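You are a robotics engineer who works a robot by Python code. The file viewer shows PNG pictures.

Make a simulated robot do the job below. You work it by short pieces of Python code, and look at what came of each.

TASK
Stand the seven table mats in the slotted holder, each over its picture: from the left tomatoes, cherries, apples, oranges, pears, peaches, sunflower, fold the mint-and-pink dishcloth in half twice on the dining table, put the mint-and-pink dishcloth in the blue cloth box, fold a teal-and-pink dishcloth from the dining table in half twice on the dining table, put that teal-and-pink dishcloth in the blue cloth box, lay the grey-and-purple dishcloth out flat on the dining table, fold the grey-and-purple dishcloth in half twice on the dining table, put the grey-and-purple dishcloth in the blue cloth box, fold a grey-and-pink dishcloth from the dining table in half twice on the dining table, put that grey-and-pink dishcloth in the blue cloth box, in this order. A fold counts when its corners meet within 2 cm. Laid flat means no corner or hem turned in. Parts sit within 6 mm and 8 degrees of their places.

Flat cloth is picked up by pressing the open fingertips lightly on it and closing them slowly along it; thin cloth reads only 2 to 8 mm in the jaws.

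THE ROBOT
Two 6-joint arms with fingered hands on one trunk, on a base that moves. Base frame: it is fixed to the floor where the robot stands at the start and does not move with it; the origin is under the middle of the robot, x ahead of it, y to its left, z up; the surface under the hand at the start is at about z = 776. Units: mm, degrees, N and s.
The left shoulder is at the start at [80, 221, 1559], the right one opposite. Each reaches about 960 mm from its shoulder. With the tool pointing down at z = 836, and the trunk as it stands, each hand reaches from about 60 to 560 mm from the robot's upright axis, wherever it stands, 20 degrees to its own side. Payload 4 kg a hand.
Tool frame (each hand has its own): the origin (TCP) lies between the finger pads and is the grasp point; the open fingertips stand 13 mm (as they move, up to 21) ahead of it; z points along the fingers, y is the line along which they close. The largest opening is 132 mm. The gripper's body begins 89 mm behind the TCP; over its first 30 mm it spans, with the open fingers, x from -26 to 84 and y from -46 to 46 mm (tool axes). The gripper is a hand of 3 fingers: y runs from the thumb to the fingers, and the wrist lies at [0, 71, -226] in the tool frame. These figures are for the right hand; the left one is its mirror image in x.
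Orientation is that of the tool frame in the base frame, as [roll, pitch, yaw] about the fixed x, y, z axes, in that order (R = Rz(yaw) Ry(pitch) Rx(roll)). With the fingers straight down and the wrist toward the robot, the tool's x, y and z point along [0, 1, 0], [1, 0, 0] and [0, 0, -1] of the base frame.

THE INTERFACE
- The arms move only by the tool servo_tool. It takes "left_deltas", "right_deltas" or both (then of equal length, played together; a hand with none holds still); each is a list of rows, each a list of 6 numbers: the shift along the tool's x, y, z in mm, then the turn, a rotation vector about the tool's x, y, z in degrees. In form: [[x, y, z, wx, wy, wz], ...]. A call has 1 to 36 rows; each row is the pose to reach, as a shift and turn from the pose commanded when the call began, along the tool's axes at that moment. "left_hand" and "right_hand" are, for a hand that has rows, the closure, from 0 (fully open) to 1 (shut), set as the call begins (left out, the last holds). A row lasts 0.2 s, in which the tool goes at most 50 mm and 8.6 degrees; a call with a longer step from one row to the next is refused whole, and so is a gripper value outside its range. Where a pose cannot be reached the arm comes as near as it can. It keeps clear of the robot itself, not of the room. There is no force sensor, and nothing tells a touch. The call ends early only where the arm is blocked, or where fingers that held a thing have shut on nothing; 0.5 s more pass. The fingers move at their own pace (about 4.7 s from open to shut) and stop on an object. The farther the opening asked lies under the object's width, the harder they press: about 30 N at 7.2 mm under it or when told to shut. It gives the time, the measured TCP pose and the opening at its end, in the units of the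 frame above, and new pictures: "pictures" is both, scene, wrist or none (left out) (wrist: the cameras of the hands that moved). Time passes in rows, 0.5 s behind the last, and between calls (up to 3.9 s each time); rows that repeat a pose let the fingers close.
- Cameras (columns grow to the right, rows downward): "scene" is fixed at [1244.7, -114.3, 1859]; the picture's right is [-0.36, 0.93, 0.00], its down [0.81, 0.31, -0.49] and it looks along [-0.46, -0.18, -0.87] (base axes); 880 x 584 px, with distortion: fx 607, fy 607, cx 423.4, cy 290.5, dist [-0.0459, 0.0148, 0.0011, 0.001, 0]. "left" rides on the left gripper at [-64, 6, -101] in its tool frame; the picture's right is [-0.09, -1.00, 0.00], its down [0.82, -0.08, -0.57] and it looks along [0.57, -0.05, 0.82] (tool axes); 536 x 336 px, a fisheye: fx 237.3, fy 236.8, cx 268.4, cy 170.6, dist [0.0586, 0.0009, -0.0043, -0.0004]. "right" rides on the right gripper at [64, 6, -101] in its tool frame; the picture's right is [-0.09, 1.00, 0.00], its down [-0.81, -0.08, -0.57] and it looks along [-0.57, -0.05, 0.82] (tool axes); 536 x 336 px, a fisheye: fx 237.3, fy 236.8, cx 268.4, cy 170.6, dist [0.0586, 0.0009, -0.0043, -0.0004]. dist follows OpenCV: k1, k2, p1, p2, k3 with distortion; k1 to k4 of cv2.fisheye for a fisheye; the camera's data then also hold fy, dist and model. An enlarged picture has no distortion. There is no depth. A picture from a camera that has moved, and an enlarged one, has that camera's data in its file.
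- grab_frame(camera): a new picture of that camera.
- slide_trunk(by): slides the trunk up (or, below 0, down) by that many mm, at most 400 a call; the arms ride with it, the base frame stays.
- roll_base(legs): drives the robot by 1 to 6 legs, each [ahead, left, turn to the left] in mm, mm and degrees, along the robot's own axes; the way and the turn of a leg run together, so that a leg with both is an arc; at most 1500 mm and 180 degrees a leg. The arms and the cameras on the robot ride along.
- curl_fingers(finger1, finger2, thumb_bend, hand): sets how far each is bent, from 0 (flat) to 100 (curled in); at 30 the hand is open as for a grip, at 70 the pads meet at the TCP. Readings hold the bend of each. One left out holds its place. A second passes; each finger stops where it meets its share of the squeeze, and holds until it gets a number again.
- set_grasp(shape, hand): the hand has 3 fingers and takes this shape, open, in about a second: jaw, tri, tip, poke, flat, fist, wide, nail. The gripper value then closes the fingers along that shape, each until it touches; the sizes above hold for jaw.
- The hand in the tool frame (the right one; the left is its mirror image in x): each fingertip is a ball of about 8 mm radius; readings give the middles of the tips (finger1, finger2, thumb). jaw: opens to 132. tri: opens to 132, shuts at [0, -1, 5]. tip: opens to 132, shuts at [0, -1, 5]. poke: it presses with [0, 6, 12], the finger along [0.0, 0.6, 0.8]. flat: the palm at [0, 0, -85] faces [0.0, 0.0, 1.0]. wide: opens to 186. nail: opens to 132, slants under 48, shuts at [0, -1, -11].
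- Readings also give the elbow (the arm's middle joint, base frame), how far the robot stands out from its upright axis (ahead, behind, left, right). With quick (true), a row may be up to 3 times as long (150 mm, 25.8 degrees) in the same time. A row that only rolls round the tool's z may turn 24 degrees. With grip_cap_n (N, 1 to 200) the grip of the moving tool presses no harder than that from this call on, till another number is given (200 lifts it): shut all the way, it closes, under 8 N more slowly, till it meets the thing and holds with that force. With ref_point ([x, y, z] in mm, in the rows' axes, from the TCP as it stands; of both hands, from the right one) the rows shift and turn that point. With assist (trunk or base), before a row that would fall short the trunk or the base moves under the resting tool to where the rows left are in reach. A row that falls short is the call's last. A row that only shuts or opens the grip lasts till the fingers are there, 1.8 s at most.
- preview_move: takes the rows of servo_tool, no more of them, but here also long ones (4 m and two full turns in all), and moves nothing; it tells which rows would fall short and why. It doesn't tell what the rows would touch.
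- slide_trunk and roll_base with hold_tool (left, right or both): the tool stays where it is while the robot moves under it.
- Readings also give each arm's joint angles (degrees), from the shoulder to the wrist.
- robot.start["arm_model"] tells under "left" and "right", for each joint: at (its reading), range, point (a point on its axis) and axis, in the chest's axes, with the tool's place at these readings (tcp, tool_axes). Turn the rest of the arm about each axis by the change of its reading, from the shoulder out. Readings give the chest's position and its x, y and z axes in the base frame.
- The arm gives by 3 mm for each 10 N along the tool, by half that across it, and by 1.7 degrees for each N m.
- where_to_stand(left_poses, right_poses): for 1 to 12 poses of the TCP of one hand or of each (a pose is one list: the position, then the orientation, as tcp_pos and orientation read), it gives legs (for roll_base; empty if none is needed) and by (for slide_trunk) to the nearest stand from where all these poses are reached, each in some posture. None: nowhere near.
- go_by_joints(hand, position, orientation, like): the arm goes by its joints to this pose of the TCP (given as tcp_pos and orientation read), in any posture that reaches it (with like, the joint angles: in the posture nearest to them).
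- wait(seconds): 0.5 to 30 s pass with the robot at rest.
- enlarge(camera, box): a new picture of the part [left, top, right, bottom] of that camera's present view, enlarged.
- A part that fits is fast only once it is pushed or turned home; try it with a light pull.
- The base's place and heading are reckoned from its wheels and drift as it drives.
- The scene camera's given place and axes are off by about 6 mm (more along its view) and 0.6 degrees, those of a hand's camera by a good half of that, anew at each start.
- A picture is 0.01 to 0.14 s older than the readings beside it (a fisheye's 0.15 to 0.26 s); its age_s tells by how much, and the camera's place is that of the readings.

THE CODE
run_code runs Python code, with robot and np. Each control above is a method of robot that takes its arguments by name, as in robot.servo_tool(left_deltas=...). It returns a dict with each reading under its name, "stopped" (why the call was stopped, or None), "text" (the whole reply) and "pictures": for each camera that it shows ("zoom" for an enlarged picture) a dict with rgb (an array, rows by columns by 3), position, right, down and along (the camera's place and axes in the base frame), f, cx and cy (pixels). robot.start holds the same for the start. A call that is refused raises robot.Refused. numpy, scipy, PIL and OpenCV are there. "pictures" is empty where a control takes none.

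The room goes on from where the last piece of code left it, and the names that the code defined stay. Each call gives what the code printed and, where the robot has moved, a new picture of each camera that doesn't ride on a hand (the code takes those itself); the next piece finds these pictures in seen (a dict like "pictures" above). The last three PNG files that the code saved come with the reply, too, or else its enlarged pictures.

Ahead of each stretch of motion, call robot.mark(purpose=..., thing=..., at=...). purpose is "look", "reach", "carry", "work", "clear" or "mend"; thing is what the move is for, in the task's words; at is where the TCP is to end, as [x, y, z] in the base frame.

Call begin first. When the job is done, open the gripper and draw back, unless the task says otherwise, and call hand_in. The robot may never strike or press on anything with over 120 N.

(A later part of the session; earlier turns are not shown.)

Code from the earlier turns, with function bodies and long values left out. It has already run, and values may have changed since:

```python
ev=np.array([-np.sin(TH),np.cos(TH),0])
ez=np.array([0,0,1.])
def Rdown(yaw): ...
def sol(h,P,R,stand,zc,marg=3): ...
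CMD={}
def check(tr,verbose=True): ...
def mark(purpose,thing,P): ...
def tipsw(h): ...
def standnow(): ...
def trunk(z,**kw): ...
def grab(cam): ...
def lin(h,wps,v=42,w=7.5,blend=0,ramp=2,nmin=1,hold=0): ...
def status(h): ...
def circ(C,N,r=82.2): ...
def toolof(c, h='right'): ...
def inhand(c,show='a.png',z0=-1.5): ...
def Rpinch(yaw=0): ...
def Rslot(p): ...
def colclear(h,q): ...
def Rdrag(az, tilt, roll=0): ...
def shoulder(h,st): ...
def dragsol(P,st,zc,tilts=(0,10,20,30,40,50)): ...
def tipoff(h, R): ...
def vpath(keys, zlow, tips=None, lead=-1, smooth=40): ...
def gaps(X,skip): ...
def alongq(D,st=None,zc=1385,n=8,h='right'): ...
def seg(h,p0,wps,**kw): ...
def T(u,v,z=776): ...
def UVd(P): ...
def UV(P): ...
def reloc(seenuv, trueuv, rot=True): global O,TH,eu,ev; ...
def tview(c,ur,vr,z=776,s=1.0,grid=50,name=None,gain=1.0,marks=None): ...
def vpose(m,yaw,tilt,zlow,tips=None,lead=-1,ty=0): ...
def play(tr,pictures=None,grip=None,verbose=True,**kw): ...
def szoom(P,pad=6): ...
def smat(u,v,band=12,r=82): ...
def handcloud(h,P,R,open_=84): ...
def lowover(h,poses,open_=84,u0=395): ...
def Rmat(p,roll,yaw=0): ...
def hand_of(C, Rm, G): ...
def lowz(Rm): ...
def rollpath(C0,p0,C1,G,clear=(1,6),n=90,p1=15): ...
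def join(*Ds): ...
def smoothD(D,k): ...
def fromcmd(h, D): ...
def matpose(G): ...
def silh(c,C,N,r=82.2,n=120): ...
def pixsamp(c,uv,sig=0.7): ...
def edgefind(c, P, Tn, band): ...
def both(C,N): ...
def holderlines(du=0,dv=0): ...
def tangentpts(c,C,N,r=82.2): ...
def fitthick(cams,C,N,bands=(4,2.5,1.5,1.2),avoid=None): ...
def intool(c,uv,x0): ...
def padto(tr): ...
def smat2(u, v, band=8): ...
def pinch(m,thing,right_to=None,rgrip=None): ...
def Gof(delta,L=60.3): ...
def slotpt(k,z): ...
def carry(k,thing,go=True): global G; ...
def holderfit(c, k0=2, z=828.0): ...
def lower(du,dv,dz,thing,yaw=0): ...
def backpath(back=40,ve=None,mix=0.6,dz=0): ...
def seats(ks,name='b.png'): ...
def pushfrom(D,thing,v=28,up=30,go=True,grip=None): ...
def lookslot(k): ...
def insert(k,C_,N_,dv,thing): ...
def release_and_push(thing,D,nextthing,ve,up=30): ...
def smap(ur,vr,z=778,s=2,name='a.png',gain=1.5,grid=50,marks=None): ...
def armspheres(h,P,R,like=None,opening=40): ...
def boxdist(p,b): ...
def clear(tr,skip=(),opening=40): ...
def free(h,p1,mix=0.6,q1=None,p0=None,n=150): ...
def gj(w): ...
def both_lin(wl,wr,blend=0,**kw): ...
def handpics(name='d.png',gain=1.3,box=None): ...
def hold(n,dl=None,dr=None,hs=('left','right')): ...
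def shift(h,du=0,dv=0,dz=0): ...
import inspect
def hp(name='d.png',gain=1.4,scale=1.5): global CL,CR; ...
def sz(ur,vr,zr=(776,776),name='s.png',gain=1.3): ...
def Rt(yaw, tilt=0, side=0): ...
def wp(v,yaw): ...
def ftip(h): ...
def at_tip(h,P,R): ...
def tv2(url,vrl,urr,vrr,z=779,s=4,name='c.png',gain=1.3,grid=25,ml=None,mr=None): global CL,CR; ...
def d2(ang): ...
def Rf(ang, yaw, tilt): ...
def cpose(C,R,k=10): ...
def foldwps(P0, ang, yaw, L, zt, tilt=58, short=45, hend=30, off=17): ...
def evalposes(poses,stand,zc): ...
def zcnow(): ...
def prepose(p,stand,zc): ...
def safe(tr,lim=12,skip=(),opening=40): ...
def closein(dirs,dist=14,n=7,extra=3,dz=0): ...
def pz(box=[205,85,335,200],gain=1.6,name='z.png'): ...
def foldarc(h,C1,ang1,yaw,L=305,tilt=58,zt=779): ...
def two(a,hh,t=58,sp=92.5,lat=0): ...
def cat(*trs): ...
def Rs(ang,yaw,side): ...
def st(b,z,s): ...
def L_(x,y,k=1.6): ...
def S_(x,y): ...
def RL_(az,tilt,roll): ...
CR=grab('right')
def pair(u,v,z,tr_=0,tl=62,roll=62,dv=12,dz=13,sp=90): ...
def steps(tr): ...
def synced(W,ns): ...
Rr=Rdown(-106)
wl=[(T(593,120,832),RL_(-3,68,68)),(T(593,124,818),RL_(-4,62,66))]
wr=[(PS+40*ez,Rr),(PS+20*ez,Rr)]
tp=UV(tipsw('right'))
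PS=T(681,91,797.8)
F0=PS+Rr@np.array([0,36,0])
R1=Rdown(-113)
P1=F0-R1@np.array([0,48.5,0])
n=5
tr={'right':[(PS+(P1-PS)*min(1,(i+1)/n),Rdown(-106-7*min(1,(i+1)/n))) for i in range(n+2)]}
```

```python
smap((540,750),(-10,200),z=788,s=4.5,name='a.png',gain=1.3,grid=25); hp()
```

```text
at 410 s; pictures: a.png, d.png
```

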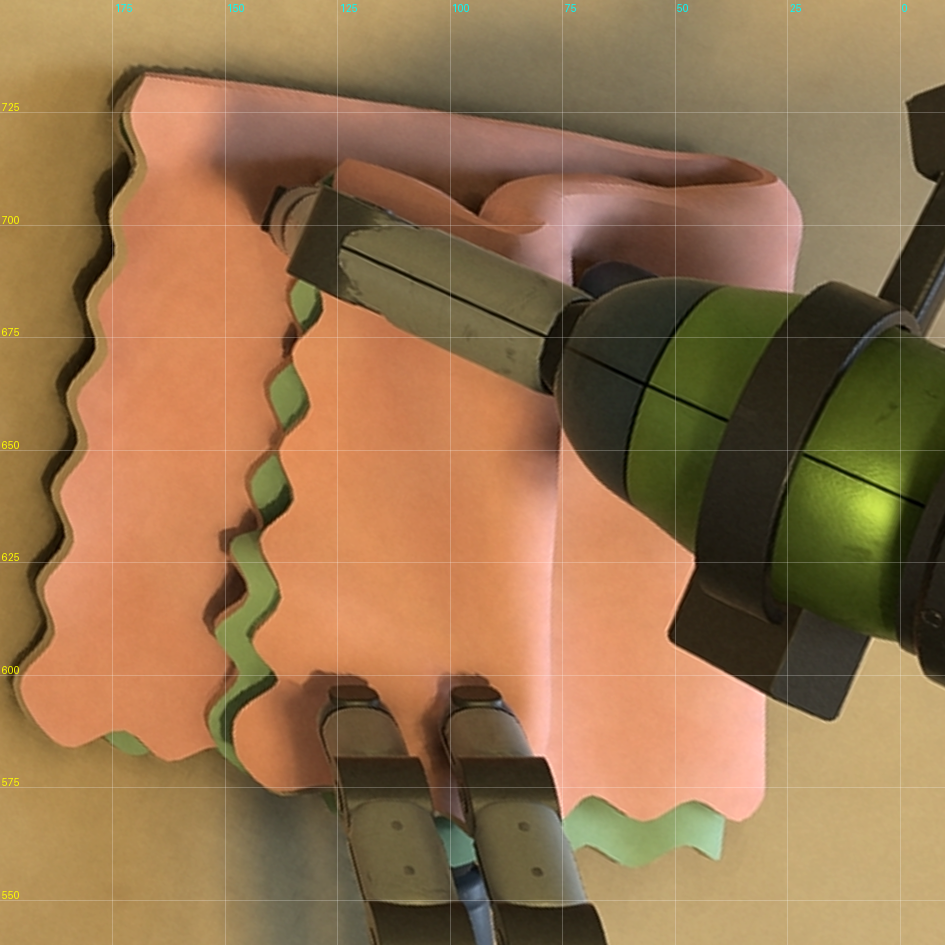

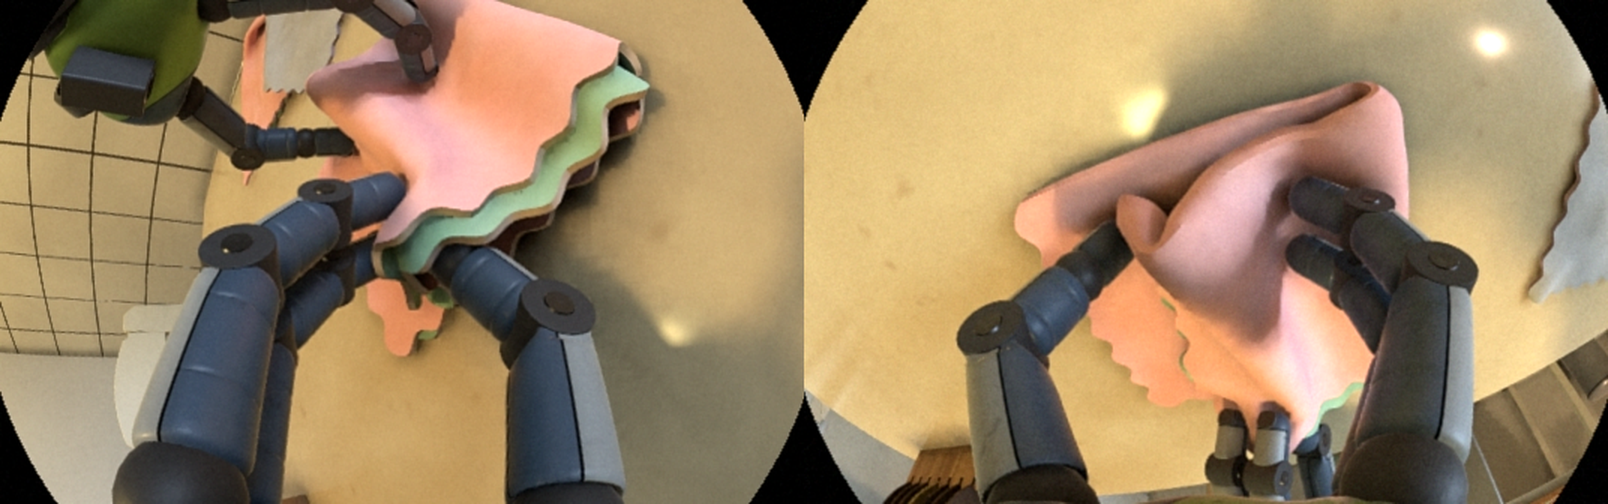

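```python
Pr,Rr=CMD['right']
wr=[(Pr+30*ez+3*ev,Rr),(Pr+70*ez-20*ev,Rdown(-105)),(T(720,-30,905),Rdown(-95)),(T(720,-70,910),Rdown(-92))]
Pl,Rl=CMD['left']
wl=[(Pl,Rl),(T(598,132,842),RL_(2,78,68)),(T(600,146,838),RL_(4,76,68)),(T(590,147,819),RL_(-8,64,66))]
tr=synced({'left':wl,'right':wr},[3,5,3,4]); check(tr)
if safe(tr,lim=8,opening=20):
    mark('mend','mint-and-pink dishcloth',wl[-1][0]); play(tr,grip={'right':gj(56)})
```

```text
left 16 rows; q end [-23.3 -16.9 109.   13.  -64.7  19.9] min [-35.4 -18.2 106.2  -7.8 -66.   19.9] max [-23.3 -14.4 109.   13.  -46.6  44.9] maxstep 8.6 elbow/wrist end [  90.5  291.5 1000.5  421.4  200.2  975.9] low z [997.7 952.9]
right 16 rows; q end [   5.    20.9   92.5   41.7 -104.5  108.9] min [ -16.9   16.4   80.8   27.2 -104.5  108.9] max [  5.   21.1  92.5  41.7 -67.7 136. ] maxstep 6.0 elbow/wrist end [ 389.2 -157.  1034.3  717.6 -140.7 1135.7] low z [1021.9 1027.3]
clear: {'table left': 14, 'table right': 46, 'arms': 54}
left at [590.5 145.9 819.1] err [ 0.5 -1.1  0.1] ang [-0.2 -0.1 -0. ] w 0.0 t 413.3
right at [719.8 -69.5 909.3] err [-0.2  0.5 -0.7] ang [0.3 0.1 0.2] w 55.9 t 413.3
at 413 s; pictures: scene
```

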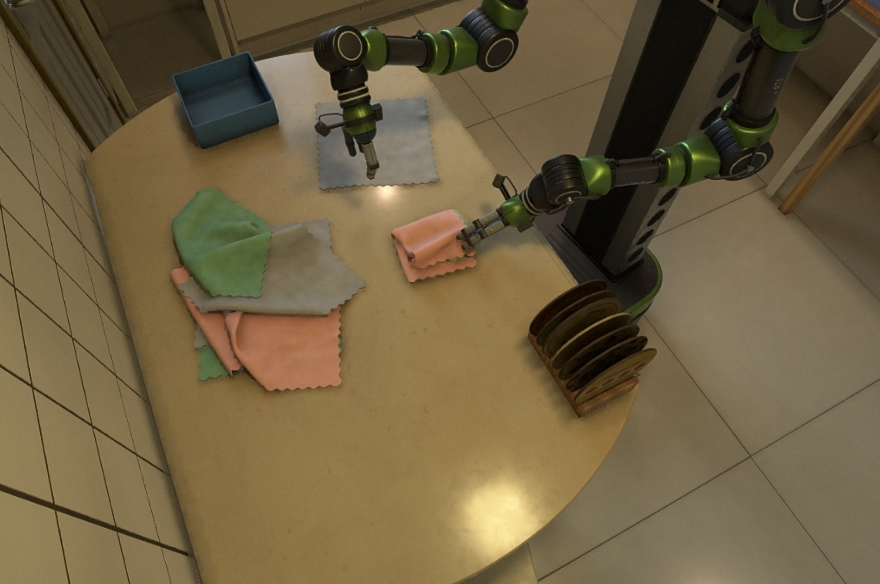

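```python
smap((540,750),(0,210),z=788,s=4.5,name='a.png',gain=1.3,grid=25); hp()
```

```text
at 413 s; pictures: a.png, d.png
```

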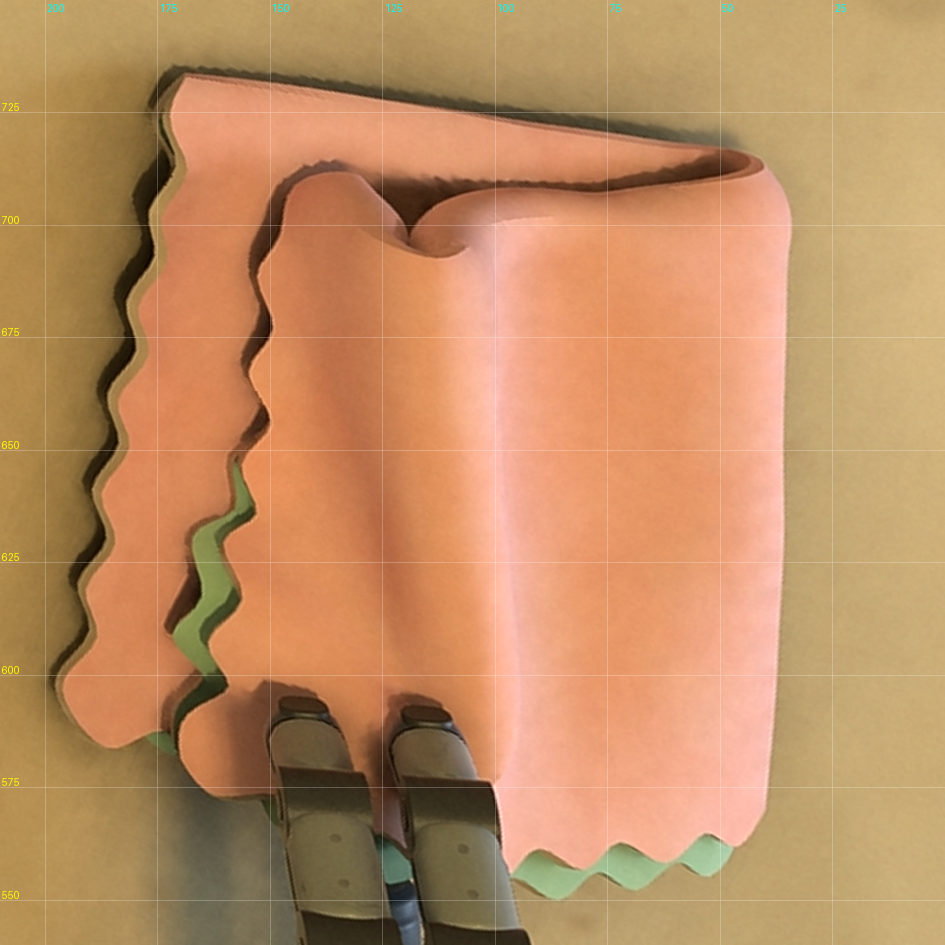

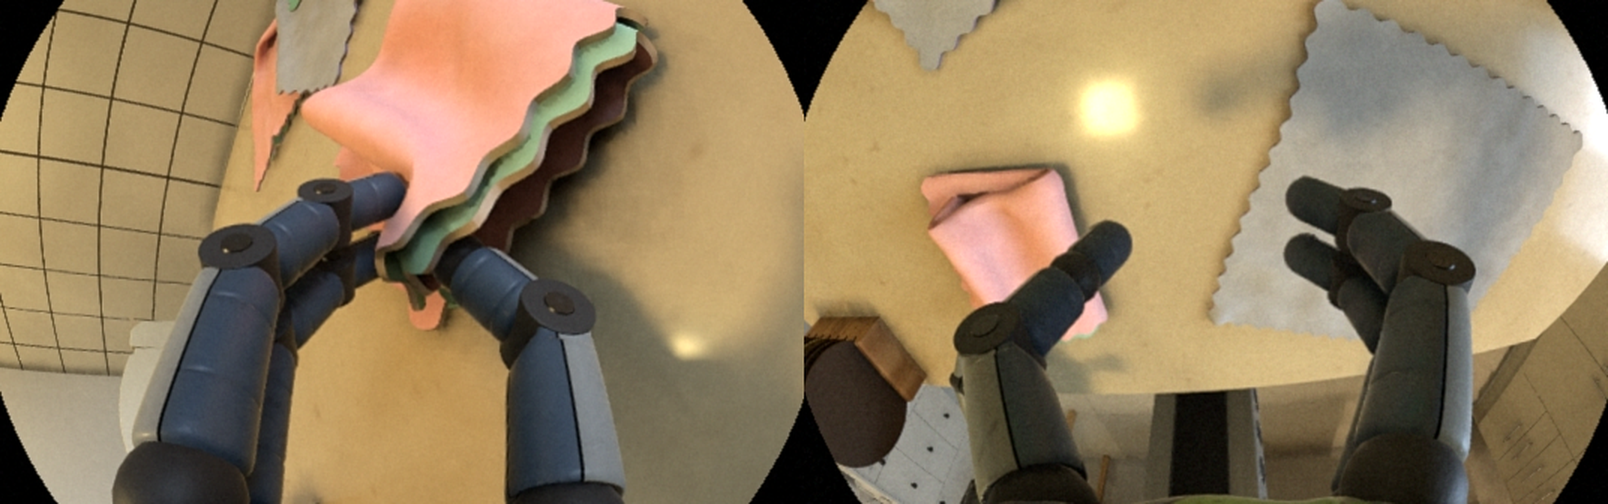

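```python
Rr=Rdown(-91); PS=T(688,128,813)
tr=lin('right',[(T(700,90,885),Rr),(PS+45*ez,Rr),(PS+22*ez,Rr)],blend=40,v=34)
if safe(tr,lim=8,opening=56):
    mark('mend','mint-and-pink dishcloth',PS); play(tr)
```

```text
clear: {'table left': 6, 'arms': 55}
at 413 s; pictures: none, as the robot has not moved
```

```python
tp=UV(tipsw('right')); hp()
tview(CR,(600,750),(50,200),z=808,s=5,name='b.png',gain=1.2,grid=25,marks=tp);
```

```text
at 413 s; pictures: d.png, b.png
```

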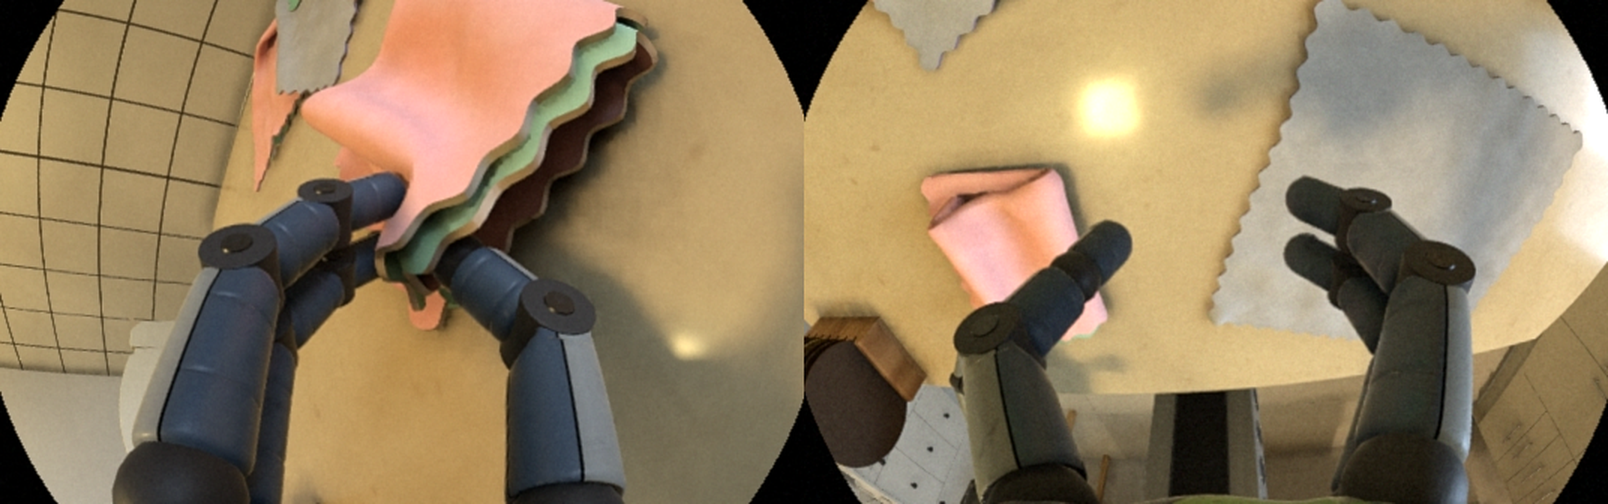

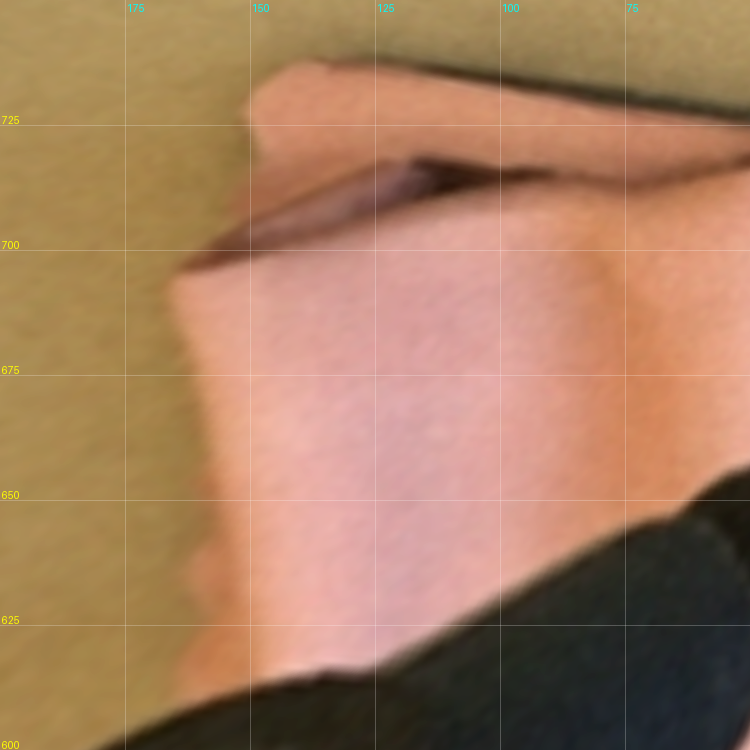

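```python
src=inspect.getsource(clear).replace("like[h],opening)","like[h],(opening.get(h,ST[h+'_gripper_width']+2) if isinstance(opening,dict) else opening))")
exec(src)
PS=T(688,132,816)
tr=lin('right',[(T(700,90,890),Rr),(PS+50*ez,Rr),(PS,Rr)],blend=40,v=30)
if safe(tr,lim=8,opening={}):
    mark('mend','mint-and-pink dishcloth',PS); play(tr)
    play(hold(3,hs=('right',)),grip={'right':1},grip_cap_n=12); status('right')
```

```text
clear: {'table left': 14}
right at [687.6 133.  815.7] err [-0.4  1.  -0.3] ang [ 0.  -0.2  0.3] w 55.9 t 415.9
right at [687.9 132.4 815.1] err [-0.1  0.4 -0.9] ang [ 0.  -0.2  0.3] w 0.0 t 419.4
right tips [[12.2, 5.5, 7.0], [-12.3, 6.5, 6.0], [-0.5, -12.7, 4.9]] low z [800.1 801.1 801.2] bend [71.0, 70.0, 69.0]
at 419 s; pictures: scene
```

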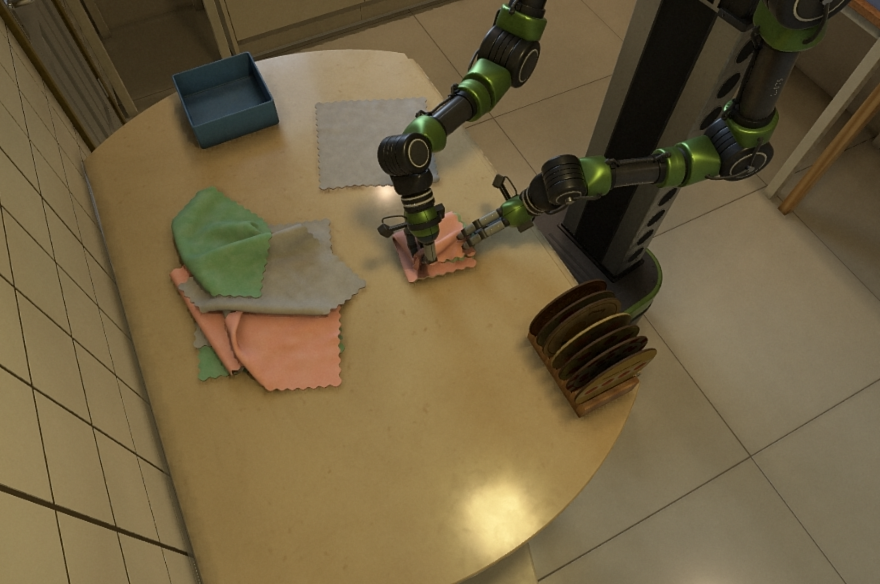

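```python
hp(); sz((540,740),(30,210),(776,860),'s.png',1.4)
ang=0; A=d2(ang); B=d2(ang+90)
W=[pair(700,90,880,1,68,72,12,8,96),pair(715,20,960,8,76,85,12,8,96),pair(730,-40,1025,14,80,85,12,8,96)]
W2=[pair(735,-35,1012,14,80,85,12,8,96),pair(735,20,993,10,78,85,12,8,96),pair(735,55,973,8,76,85,12,8,96),pair(735,150,880,2,68,75,12,8,96),pair(735,215,812,0,62,66,22,10,96)]
for w in W+W2:
    print([None if q is None else q.round() for q in (sol('left',*w[0],standnow(),zcnow(),marg=0),sol('right',*w[1],standnow(),zcnow(),marg=0))])
clear({'left':[w[0] for w in W+W2],'right':[w[1] for w in W+W2]},opening=5);
```

```text
[array([-38., -12., 114.,  -5., -72.,  43.]), array([-14.,  22.,  85.,  37., -90., 117.])]
[array([-50.,  -2., 115., -22., -83.,  44.]), array([  -6.,   21.,  101.,   38., -100.,  115.])]
[array([-56.,   7., 113., -27., -89.,  46.]), array([   1.,   23.,  109.,   40., -107.,  113.])]
[array([-55.,   6., 111., -27., -87.,  46.]), array([   0.,   23.,  107.,   40., -105.,  112.])]
[array([-49.,   1., 116., -22., -85.,  41.]), array([  -6.,   25.,  100.,   37., -102.,  116.])]
[array([-44.,  -3., 118., -19., -84.,  38.]), array([-10.,  26.,  95.,  36., -98., 117.])]
[array([-26., -10., 113.,  -0., -73.,  29.]), array([-18.,  31.,  71.,  35., -82., 116.])]
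[array([-10., -11., 105.,  14., -70.,  17.]), array([-23.,  39.,  45.,  37., -66., 111.])]
clear: {'col left': 56, 'mats left': 54, 'table left': 19, 'table right': 57, 'arms': -2}
at 419 s; pictures: d.png, s.png
```

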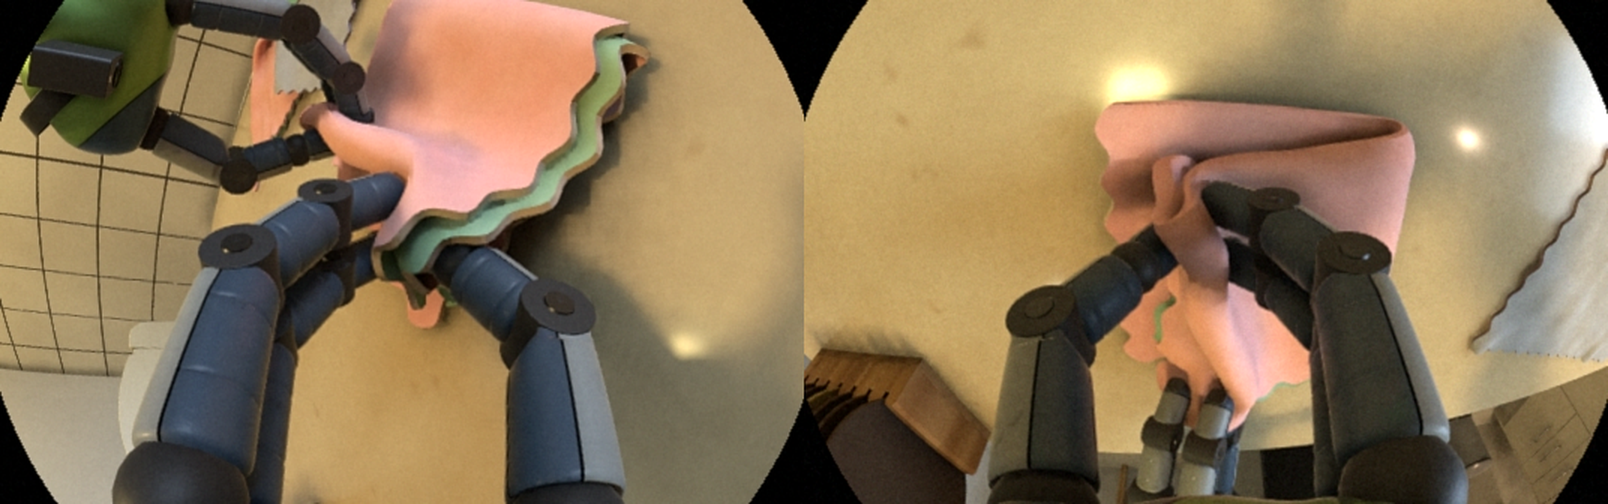

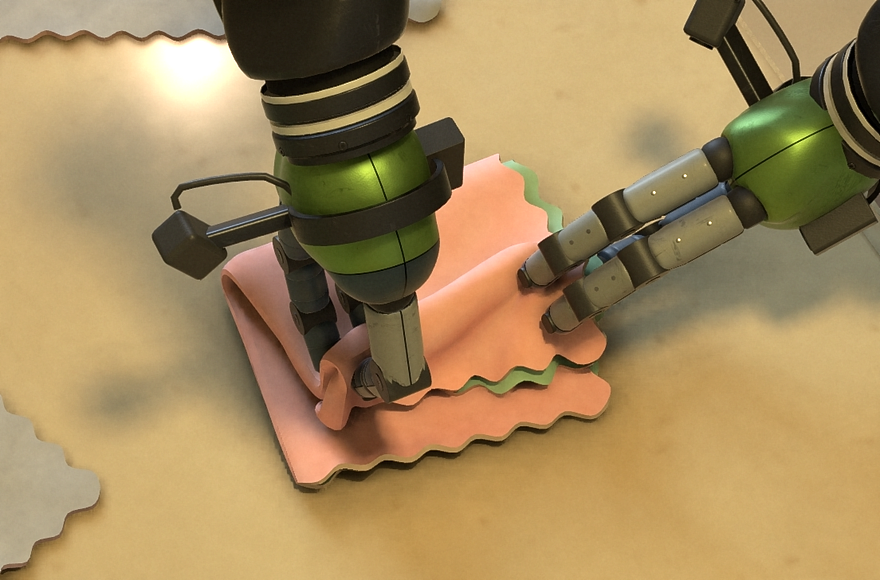

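```python
def pair2(u,v,z,tr_,tl,roll,az,dv=12,dz=8,sp=97):
    P=T(u,v,z); return (P-sp*A+dv*B+dz*ez,RL_(az,tl,roll)),(P,Rf(ang,-90,tr_))
W=[pair2(698,95,880,1,68,68,-8),pair2(712,30,960,6,74,70,-14),pair2(725,-40,1035,13,78,70,-20),
   pair2(728,-42,1022,13,78,70,-20),pair2(728,12,1003,9,77,70,-15),pair2(728,47,983,7,75,70,-11),pair2(728,135,890,2,68,68,-4),pair2(728,205,806,0,62,64,0,24,12)]
tr=synced({'left':[w[0] for w in W],'right':[w[1] for w in W]},[4,4,5,3,5,3,6,6]); check(tr); print(safe(tr,opening=5))
```

```text
left 36 rows; q end [-10.2 -12.3 105.8  16.5 -68.9  16.6] min [-44.1 -16.8 105.8   1.9 -82.4  16.6] max [-10.2   1.  123.4  16.5 -65.1  29.4] maxstep 2.6 elbow/wrist end [118.3 274.4 995.8 461.7 260.1 979.9] low z [993.5 979.9]
right 36 rows; q end [-22.6  35.7  51.   36.8 -68.1 112. ] min [ -22.6   21.3   51.    35.2 -109.8  112. ] max [  1.3  35.7 110.5  41.3 -68.1 118.9] maxstep 5.1 elbow/wrist end [ 435.7  -38.3 1088.7  728.1  133.6 1031.2] low z [1035.7 1031.2]
clear: {'col left': 53, 'mats left': 53, 'table left': 15, 'table right': 51, 'arms': 15}
True
at 419 s; pictures: none, as the robot has not moved
```

```python
tr=synced({'left':[w[0] for w in W[:3]],'right':[w[1] for w in W[:3]]},[4,4,5])
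mark('mend','mint-and-pink dishcloth',W[2][1][0]); play(tr)
```

```text
left at [ 628.8  -29.  1043. ] err [ 0.8 -1.   0. ] ang [ 0.1 -0.2  0.2] w 0.0 t 422.5
right at [ 724.6  -39.6 1034.4] err [-0.4  0.4 -0.6] ang [ 0.1 -0.2  0. ] w 0.0 t 422.5
at 423 s; pictures: scene
```

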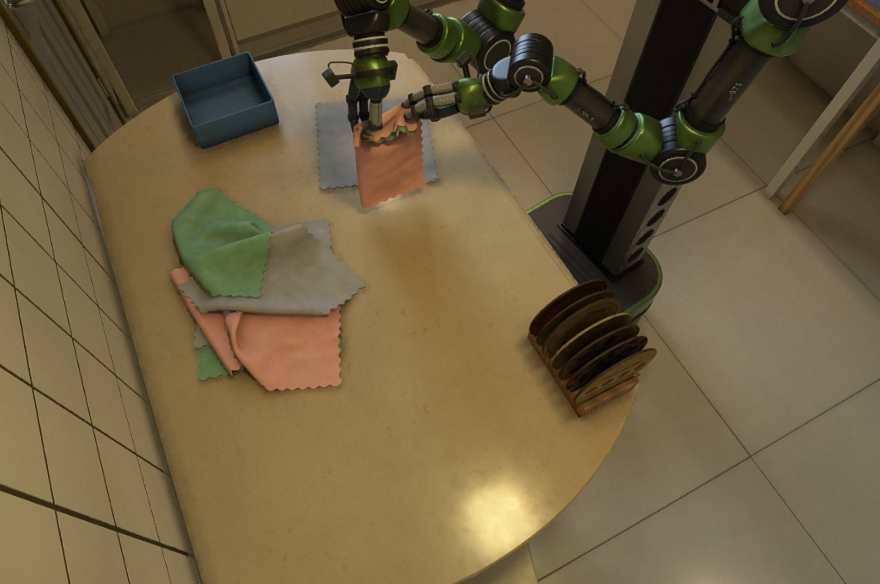

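```python
hp(); SZ=sz((580,780),(-100,40),(776,1040),'s.png',1.4)
```

```text
at 424 s; pictures: d.png, s.png
```

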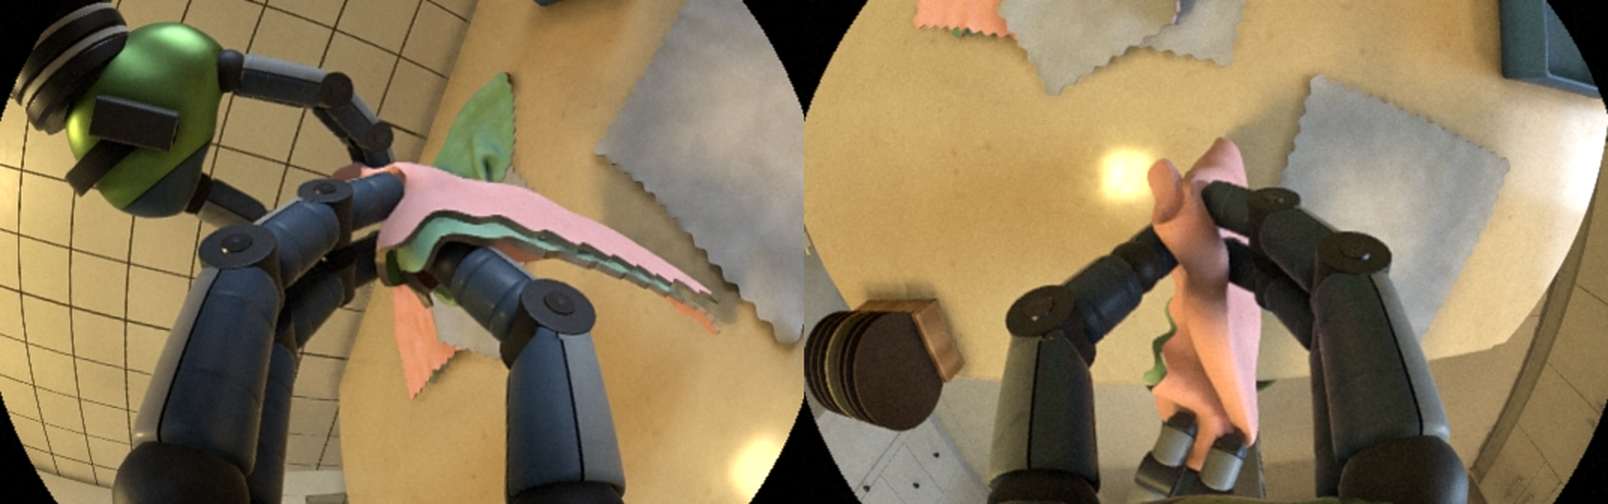

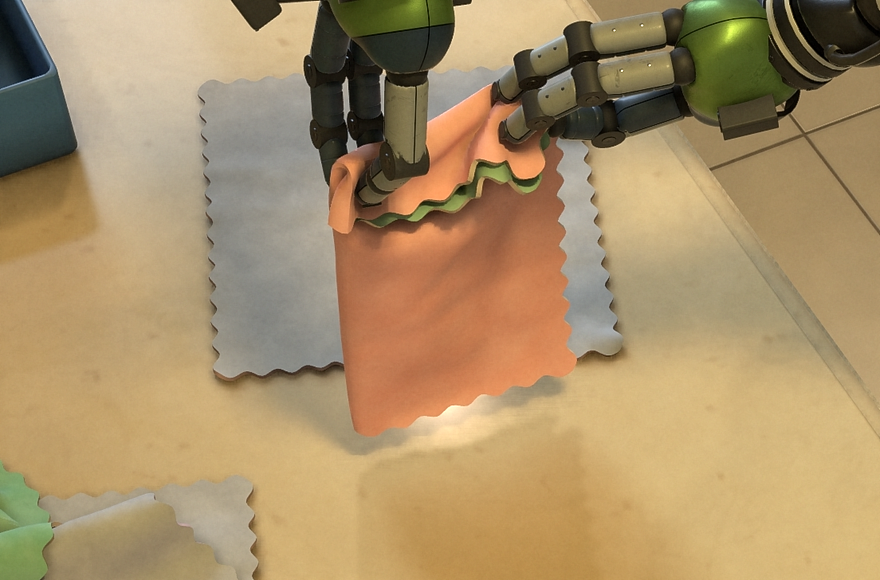

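```python
W=[pair2(727,-32,1021,12,78,70,-19),pair2(728,22,1002,9,77,70,-14),pair2(728,55,982,7,75,70,-10),pair2(728,140,890,2,68,68,-4),pair2(728,208,805,0,62,64,0,24,13)]
tr=synced({'left':[w[0] for w in W],'right':[w[1] for w in W]},[3,5,3,6,6])
if safe(tr,opening=5):
    mark('mend','mint-and-pink dishcloth',W[-1][1][0]); play(tr)
```

```text
clear: {'col left': 52, 'mats left': 50, 'table left': 15, 'table right': 50, 'arms': 15}
left at [631.8 231.7 818.1] err [ 0.8 -0.3  0.1] ang [-0.1  0.2  0.1] w 0.0 t 430.4
right at [728.1 207.9 804.2] err [ 0.1 -0.1 -0.8] ang [-0.1  0.2  0.1] w 0.0 t 430.4
at 430 s; pictures: scene
```

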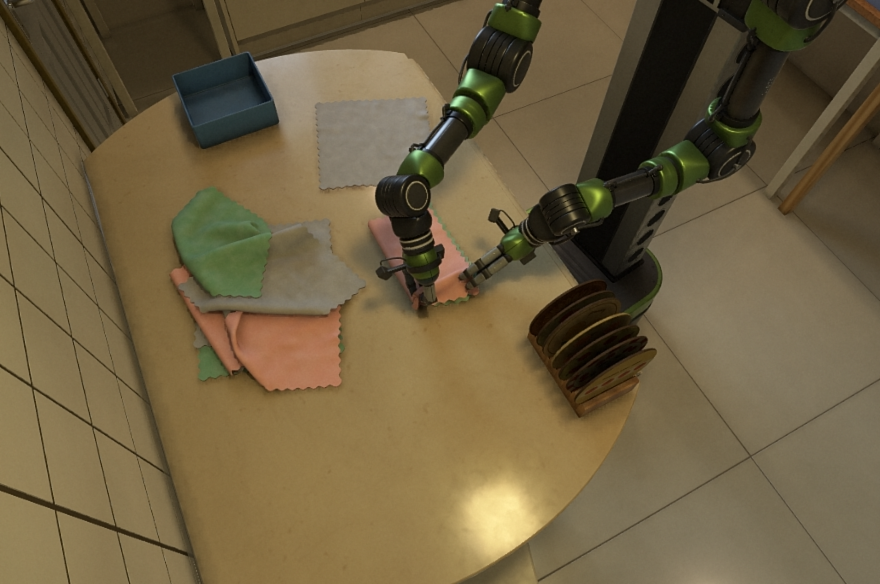

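```python
smap((560,800),(-80,320),z=780,s=2.8,name='a.png',gain=1.3,grid=25); hp()
```

```text
at 430 s; pictures: a.png, d.png
```

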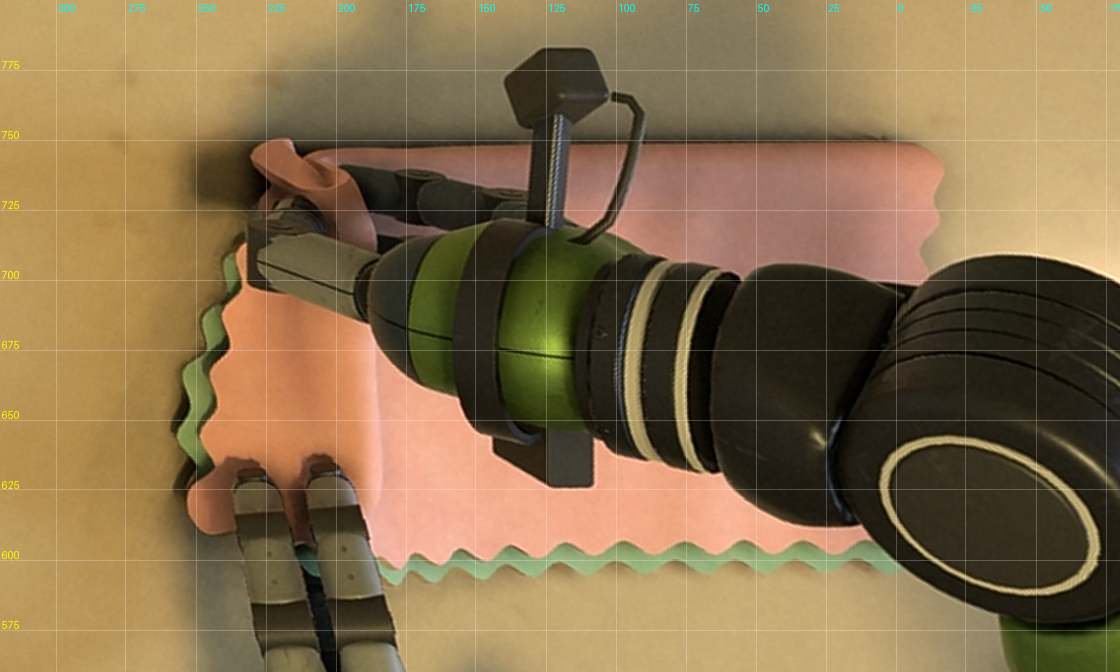

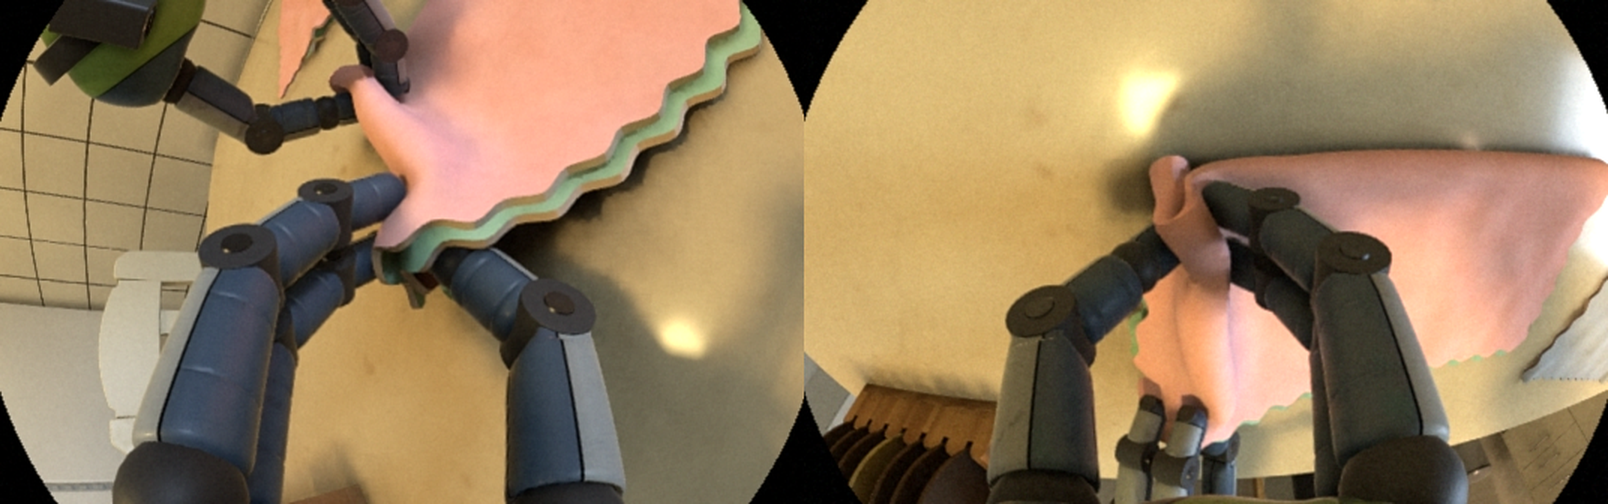

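```python
import inspect
names=['T','UV','UVd','d2','Rdown','Rt','Rf','Rs','RL_','cpose','foldarc','pair2','at_tip','closein','meas','sync','status','tipsw','standnow','zcnow','sol','evalposes','prepose','goto','trunk','baseclear','reloc','lin','seg','both_lin','dense_lin','timeit','shift','hold','padto','cat','synced','check','clear','safe','preview','play','gj','mark','hp','pz','sz','smap','tview','tv2','zoom','cor','gsave','grab','onplane','triang','project']
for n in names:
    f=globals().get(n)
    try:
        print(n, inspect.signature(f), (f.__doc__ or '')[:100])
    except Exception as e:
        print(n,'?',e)
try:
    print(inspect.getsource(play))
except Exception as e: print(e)
status()
```

```text
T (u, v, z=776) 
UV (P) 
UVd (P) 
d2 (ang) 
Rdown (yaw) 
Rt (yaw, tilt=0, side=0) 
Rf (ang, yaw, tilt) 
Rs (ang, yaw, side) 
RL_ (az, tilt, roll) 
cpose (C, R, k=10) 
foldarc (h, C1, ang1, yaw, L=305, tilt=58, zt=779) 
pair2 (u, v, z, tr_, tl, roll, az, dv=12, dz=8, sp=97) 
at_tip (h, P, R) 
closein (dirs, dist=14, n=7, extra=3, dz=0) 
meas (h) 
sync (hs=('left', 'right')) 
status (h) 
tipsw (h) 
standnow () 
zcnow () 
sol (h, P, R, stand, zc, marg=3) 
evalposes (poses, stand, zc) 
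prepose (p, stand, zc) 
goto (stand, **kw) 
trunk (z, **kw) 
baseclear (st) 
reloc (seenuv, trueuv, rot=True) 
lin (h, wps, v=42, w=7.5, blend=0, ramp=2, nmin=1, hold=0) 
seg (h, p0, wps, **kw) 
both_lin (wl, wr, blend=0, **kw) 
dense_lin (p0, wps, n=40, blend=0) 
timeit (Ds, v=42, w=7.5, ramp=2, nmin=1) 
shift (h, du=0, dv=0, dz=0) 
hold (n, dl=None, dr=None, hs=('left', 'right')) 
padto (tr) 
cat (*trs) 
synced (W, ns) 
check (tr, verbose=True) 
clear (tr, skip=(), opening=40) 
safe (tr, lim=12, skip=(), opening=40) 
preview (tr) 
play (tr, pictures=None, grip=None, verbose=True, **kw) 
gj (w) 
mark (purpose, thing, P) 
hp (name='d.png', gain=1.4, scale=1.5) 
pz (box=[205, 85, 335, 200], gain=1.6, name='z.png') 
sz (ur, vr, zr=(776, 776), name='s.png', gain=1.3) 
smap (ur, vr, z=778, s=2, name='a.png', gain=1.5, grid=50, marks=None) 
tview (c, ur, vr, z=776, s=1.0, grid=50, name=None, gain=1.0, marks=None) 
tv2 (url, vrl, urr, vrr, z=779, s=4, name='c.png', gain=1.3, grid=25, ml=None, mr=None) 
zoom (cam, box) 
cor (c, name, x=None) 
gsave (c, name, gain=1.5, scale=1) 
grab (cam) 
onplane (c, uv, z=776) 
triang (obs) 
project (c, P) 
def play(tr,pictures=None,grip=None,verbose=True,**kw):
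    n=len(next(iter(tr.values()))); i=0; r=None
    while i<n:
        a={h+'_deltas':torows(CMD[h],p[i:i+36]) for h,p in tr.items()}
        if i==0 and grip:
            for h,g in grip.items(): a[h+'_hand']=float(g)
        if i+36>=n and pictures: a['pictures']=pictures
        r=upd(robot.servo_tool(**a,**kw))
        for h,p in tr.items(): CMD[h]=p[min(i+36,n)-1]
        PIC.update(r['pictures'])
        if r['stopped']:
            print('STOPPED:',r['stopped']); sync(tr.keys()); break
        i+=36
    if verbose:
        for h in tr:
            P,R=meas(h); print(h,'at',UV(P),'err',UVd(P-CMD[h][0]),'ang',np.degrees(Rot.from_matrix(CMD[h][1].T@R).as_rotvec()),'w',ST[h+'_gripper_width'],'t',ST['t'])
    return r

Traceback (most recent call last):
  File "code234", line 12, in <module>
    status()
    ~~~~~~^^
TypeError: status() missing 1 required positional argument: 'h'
at 430 s; pictures: none, as the robot has not moved
```

```python
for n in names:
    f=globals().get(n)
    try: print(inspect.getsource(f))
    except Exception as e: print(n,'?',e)
status('left');status('right')
```

```text
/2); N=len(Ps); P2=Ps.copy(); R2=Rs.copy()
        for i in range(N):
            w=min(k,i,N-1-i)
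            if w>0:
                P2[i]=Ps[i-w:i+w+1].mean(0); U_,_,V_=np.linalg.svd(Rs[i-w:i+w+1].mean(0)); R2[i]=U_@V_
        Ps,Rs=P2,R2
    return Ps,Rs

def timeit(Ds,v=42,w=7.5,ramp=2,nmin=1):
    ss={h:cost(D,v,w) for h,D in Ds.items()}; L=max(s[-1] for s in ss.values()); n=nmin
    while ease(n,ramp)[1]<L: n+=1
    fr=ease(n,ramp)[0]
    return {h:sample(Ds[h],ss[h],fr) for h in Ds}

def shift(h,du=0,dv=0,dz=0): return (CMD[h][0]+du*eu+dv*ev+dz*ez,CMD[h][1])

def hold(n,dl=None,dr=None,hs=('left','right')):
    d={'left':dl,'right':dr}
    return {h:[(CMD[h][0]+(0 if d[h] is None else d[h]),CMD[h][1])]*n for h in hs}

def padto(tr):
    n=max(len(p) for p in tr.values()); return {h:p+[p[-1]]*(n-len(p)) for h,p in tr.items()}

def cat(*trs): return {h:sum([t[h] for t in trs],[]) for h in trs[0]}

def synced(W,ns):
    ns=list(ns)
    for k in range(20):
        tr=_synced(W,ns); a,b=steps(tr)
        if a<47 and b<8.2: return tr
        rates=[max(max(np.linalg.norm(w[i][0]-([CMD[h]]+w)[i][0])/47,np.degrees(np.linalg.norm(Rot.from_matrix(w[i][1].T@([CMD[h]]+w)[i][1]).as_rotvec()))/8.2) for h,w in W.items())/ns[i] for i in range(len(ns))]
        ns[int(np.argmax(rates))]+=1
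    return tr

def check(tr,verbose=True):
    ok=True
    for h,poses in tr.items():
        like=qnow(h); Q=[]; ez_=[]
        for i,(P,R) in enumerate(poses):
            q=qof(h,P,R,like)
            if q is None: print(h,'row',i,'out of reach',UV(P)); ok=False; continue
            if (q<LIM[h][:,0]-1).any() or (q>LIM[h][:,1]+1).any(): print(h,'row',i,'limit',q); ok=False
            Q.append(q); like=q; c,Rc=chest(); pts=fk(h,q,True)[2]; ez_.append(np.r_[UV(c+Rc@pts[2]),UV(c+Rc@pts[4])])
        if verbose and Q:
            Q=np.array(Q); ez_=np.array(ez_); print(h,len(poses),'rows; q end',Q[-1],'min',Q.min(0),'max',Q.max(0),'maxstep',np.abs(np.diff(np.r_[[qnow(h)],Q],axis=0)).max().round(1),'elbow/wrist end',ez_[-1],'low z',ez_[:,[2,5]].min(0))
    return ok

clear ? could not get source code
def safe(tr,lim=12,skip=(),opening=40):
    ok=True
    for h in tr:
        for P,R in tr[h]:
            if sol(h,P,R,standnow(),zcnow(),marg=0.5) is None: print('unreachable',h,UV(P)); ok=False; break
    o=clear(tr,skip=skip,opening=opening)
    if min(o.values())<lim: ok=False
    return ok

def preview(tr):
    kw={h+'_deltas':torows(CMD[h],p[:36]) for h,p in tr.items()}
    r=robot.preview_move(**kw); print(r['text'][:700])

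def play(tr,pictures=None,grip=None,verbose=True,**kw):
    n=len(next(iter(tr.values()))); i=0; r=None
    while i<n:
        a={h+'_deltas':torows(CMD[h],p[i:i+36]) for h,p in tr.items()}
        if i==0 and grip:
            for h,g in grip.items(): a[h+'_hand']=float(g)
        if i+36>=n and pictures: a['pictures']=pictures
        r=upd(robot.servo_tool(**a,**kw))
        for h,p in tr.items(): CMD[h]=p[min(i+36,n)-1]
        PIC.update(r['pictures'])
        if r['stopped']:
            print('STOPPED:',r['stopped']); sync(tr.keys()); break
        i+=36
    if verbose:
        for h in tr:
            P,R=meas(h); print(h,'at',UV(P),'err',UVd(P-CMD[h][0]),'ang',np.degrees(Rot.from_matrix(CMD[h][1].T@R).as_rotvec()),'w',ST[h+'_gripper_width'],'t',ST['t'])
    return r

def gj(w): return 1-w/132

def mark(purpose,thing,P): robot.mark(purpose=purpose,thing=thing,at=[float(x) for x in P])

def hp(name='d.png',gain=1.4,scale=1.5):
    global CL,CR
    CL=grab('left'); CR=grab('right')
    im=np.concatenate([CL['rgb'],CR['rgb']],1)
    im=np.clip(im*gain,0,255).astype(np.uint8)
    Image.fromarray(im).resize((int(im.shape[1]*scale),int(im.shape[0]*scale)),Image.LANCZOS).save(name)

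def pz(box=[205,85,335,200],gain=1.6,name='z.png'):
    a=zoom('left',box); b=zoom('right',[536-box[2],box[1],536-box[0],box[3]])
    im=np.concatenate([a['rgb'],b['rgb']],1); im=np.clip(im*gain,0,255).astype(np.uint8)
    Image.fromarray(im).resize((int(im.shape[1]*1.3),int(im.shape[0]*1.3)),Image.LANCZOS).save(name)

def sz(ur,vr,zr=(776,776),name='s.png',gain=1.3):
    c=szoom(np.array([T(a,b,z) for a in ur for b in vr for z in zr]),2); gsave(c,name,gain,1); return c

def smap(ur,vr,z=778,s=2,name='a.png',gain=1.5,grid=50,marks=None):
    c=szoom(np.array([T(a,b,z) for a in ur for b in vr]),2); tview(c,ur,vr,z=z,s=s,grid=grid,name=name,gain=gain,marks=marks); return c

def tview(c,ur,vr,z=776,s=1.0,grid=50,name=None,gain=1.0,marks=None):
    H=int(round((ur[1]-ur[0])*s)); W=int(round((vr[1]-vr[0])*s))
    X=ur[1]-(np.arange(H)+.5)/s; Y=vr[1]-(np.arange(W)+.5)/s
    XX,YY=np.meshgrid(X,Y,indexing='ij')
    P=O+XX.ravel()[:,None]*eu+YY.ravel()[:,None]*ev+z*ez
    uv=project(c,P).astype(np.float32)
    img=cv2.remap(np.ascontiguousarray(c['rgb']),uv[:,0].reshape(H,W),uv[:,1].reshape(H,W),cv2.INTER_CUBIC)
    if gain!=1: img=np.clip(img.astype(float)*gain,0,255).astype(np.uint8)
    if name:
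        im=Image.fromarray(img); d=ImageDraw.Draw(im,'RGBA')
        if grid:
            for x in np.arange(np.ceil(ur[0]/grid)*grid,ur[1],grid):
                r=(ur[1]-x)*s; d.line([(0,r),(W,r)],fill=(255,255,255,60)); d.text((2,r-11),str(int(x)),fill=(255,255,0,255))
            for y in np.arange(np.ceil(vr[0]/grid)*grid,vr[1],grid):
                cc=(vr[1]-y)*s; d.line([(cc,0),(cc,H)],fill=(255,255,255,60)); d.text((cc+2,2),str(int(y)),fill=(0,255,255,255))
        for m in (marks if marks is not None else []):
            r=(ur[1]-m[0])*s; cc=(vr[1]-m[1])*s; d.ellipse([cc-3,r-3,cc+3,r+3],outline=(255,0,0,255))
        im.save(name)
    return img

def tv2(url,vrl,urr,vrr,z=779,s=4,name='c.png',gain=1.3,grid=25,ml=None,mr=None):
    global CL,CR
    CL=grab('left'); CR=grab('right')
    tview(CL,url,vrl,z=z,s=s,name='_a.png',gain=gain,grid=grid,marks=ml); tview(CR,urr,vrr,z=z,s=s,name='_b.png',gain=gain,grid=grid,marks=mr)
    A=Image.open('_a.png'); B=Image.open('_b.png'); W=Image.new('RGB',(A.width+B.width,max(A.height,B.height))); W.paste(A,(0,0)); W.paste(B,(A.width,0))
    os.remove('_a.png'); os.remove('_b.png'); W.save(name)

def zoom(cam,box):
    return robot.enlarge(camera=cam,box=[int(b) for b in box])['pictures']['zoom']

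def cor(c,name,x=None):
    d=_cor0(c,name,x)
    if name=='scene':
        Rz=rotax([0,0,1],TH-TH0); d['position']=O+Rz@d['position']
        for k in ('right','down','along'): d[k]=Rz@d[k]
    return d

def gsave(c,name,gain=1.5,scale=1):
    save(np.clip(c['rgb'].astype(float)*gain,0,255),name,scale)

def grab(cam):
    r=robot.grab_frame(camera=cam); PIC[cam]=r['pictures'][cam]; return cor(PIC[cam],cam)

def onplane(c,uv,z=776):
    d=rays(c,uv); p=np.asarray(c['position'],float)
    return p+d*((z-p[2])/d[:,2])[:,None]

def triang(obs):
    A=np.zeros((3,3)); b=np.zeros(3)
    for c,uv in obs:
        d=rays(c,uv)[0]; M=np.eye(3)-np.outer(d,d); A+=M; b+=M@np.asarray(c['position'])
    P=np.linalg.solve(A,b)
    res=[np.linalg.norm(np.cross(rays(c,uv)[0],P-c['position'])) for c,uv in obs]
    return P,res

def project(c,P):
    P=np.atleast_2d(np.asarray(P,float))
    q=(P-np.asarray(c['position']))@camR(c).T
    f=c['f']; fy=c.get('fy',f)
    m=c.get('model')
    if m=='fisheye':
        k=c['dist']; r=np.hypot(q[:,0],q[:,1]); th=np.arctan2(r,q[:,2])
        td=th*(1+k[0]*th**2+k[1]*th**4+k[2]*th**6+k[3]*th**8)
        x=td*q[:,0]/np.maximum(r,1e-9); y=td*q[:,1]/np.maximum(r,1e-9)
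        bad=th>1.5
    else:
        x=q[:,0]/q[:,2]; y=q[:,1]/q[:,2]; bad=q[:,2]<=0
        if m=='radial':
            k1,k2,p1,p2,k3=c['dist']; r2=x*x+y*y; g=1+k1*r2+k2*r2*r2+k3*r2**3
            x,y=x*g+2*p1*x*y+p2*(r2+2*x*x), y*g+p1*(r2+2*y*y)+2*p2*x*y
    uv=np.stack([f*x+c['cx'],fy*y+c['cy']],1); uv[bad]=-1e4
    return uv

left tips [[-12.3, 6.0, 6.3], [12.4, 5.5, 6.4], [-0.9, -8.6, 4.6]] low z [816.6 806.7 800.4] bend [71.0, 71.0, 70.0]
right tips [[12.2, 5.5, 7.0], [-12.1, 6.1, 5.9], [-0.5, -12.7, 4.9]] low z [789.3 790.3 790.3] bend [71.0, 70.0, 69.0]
at 430 s; pictures: none, as the robot has not moved
```

```python
smap((400,1280),(-650,600),z=778,s=1,name='a.png',gain=1.4)
sz((560,800),(-60,330),(776,830),name='s.png')
hp()
```

```text
at 430 s; pictures: a.png, s.png, d.png
```

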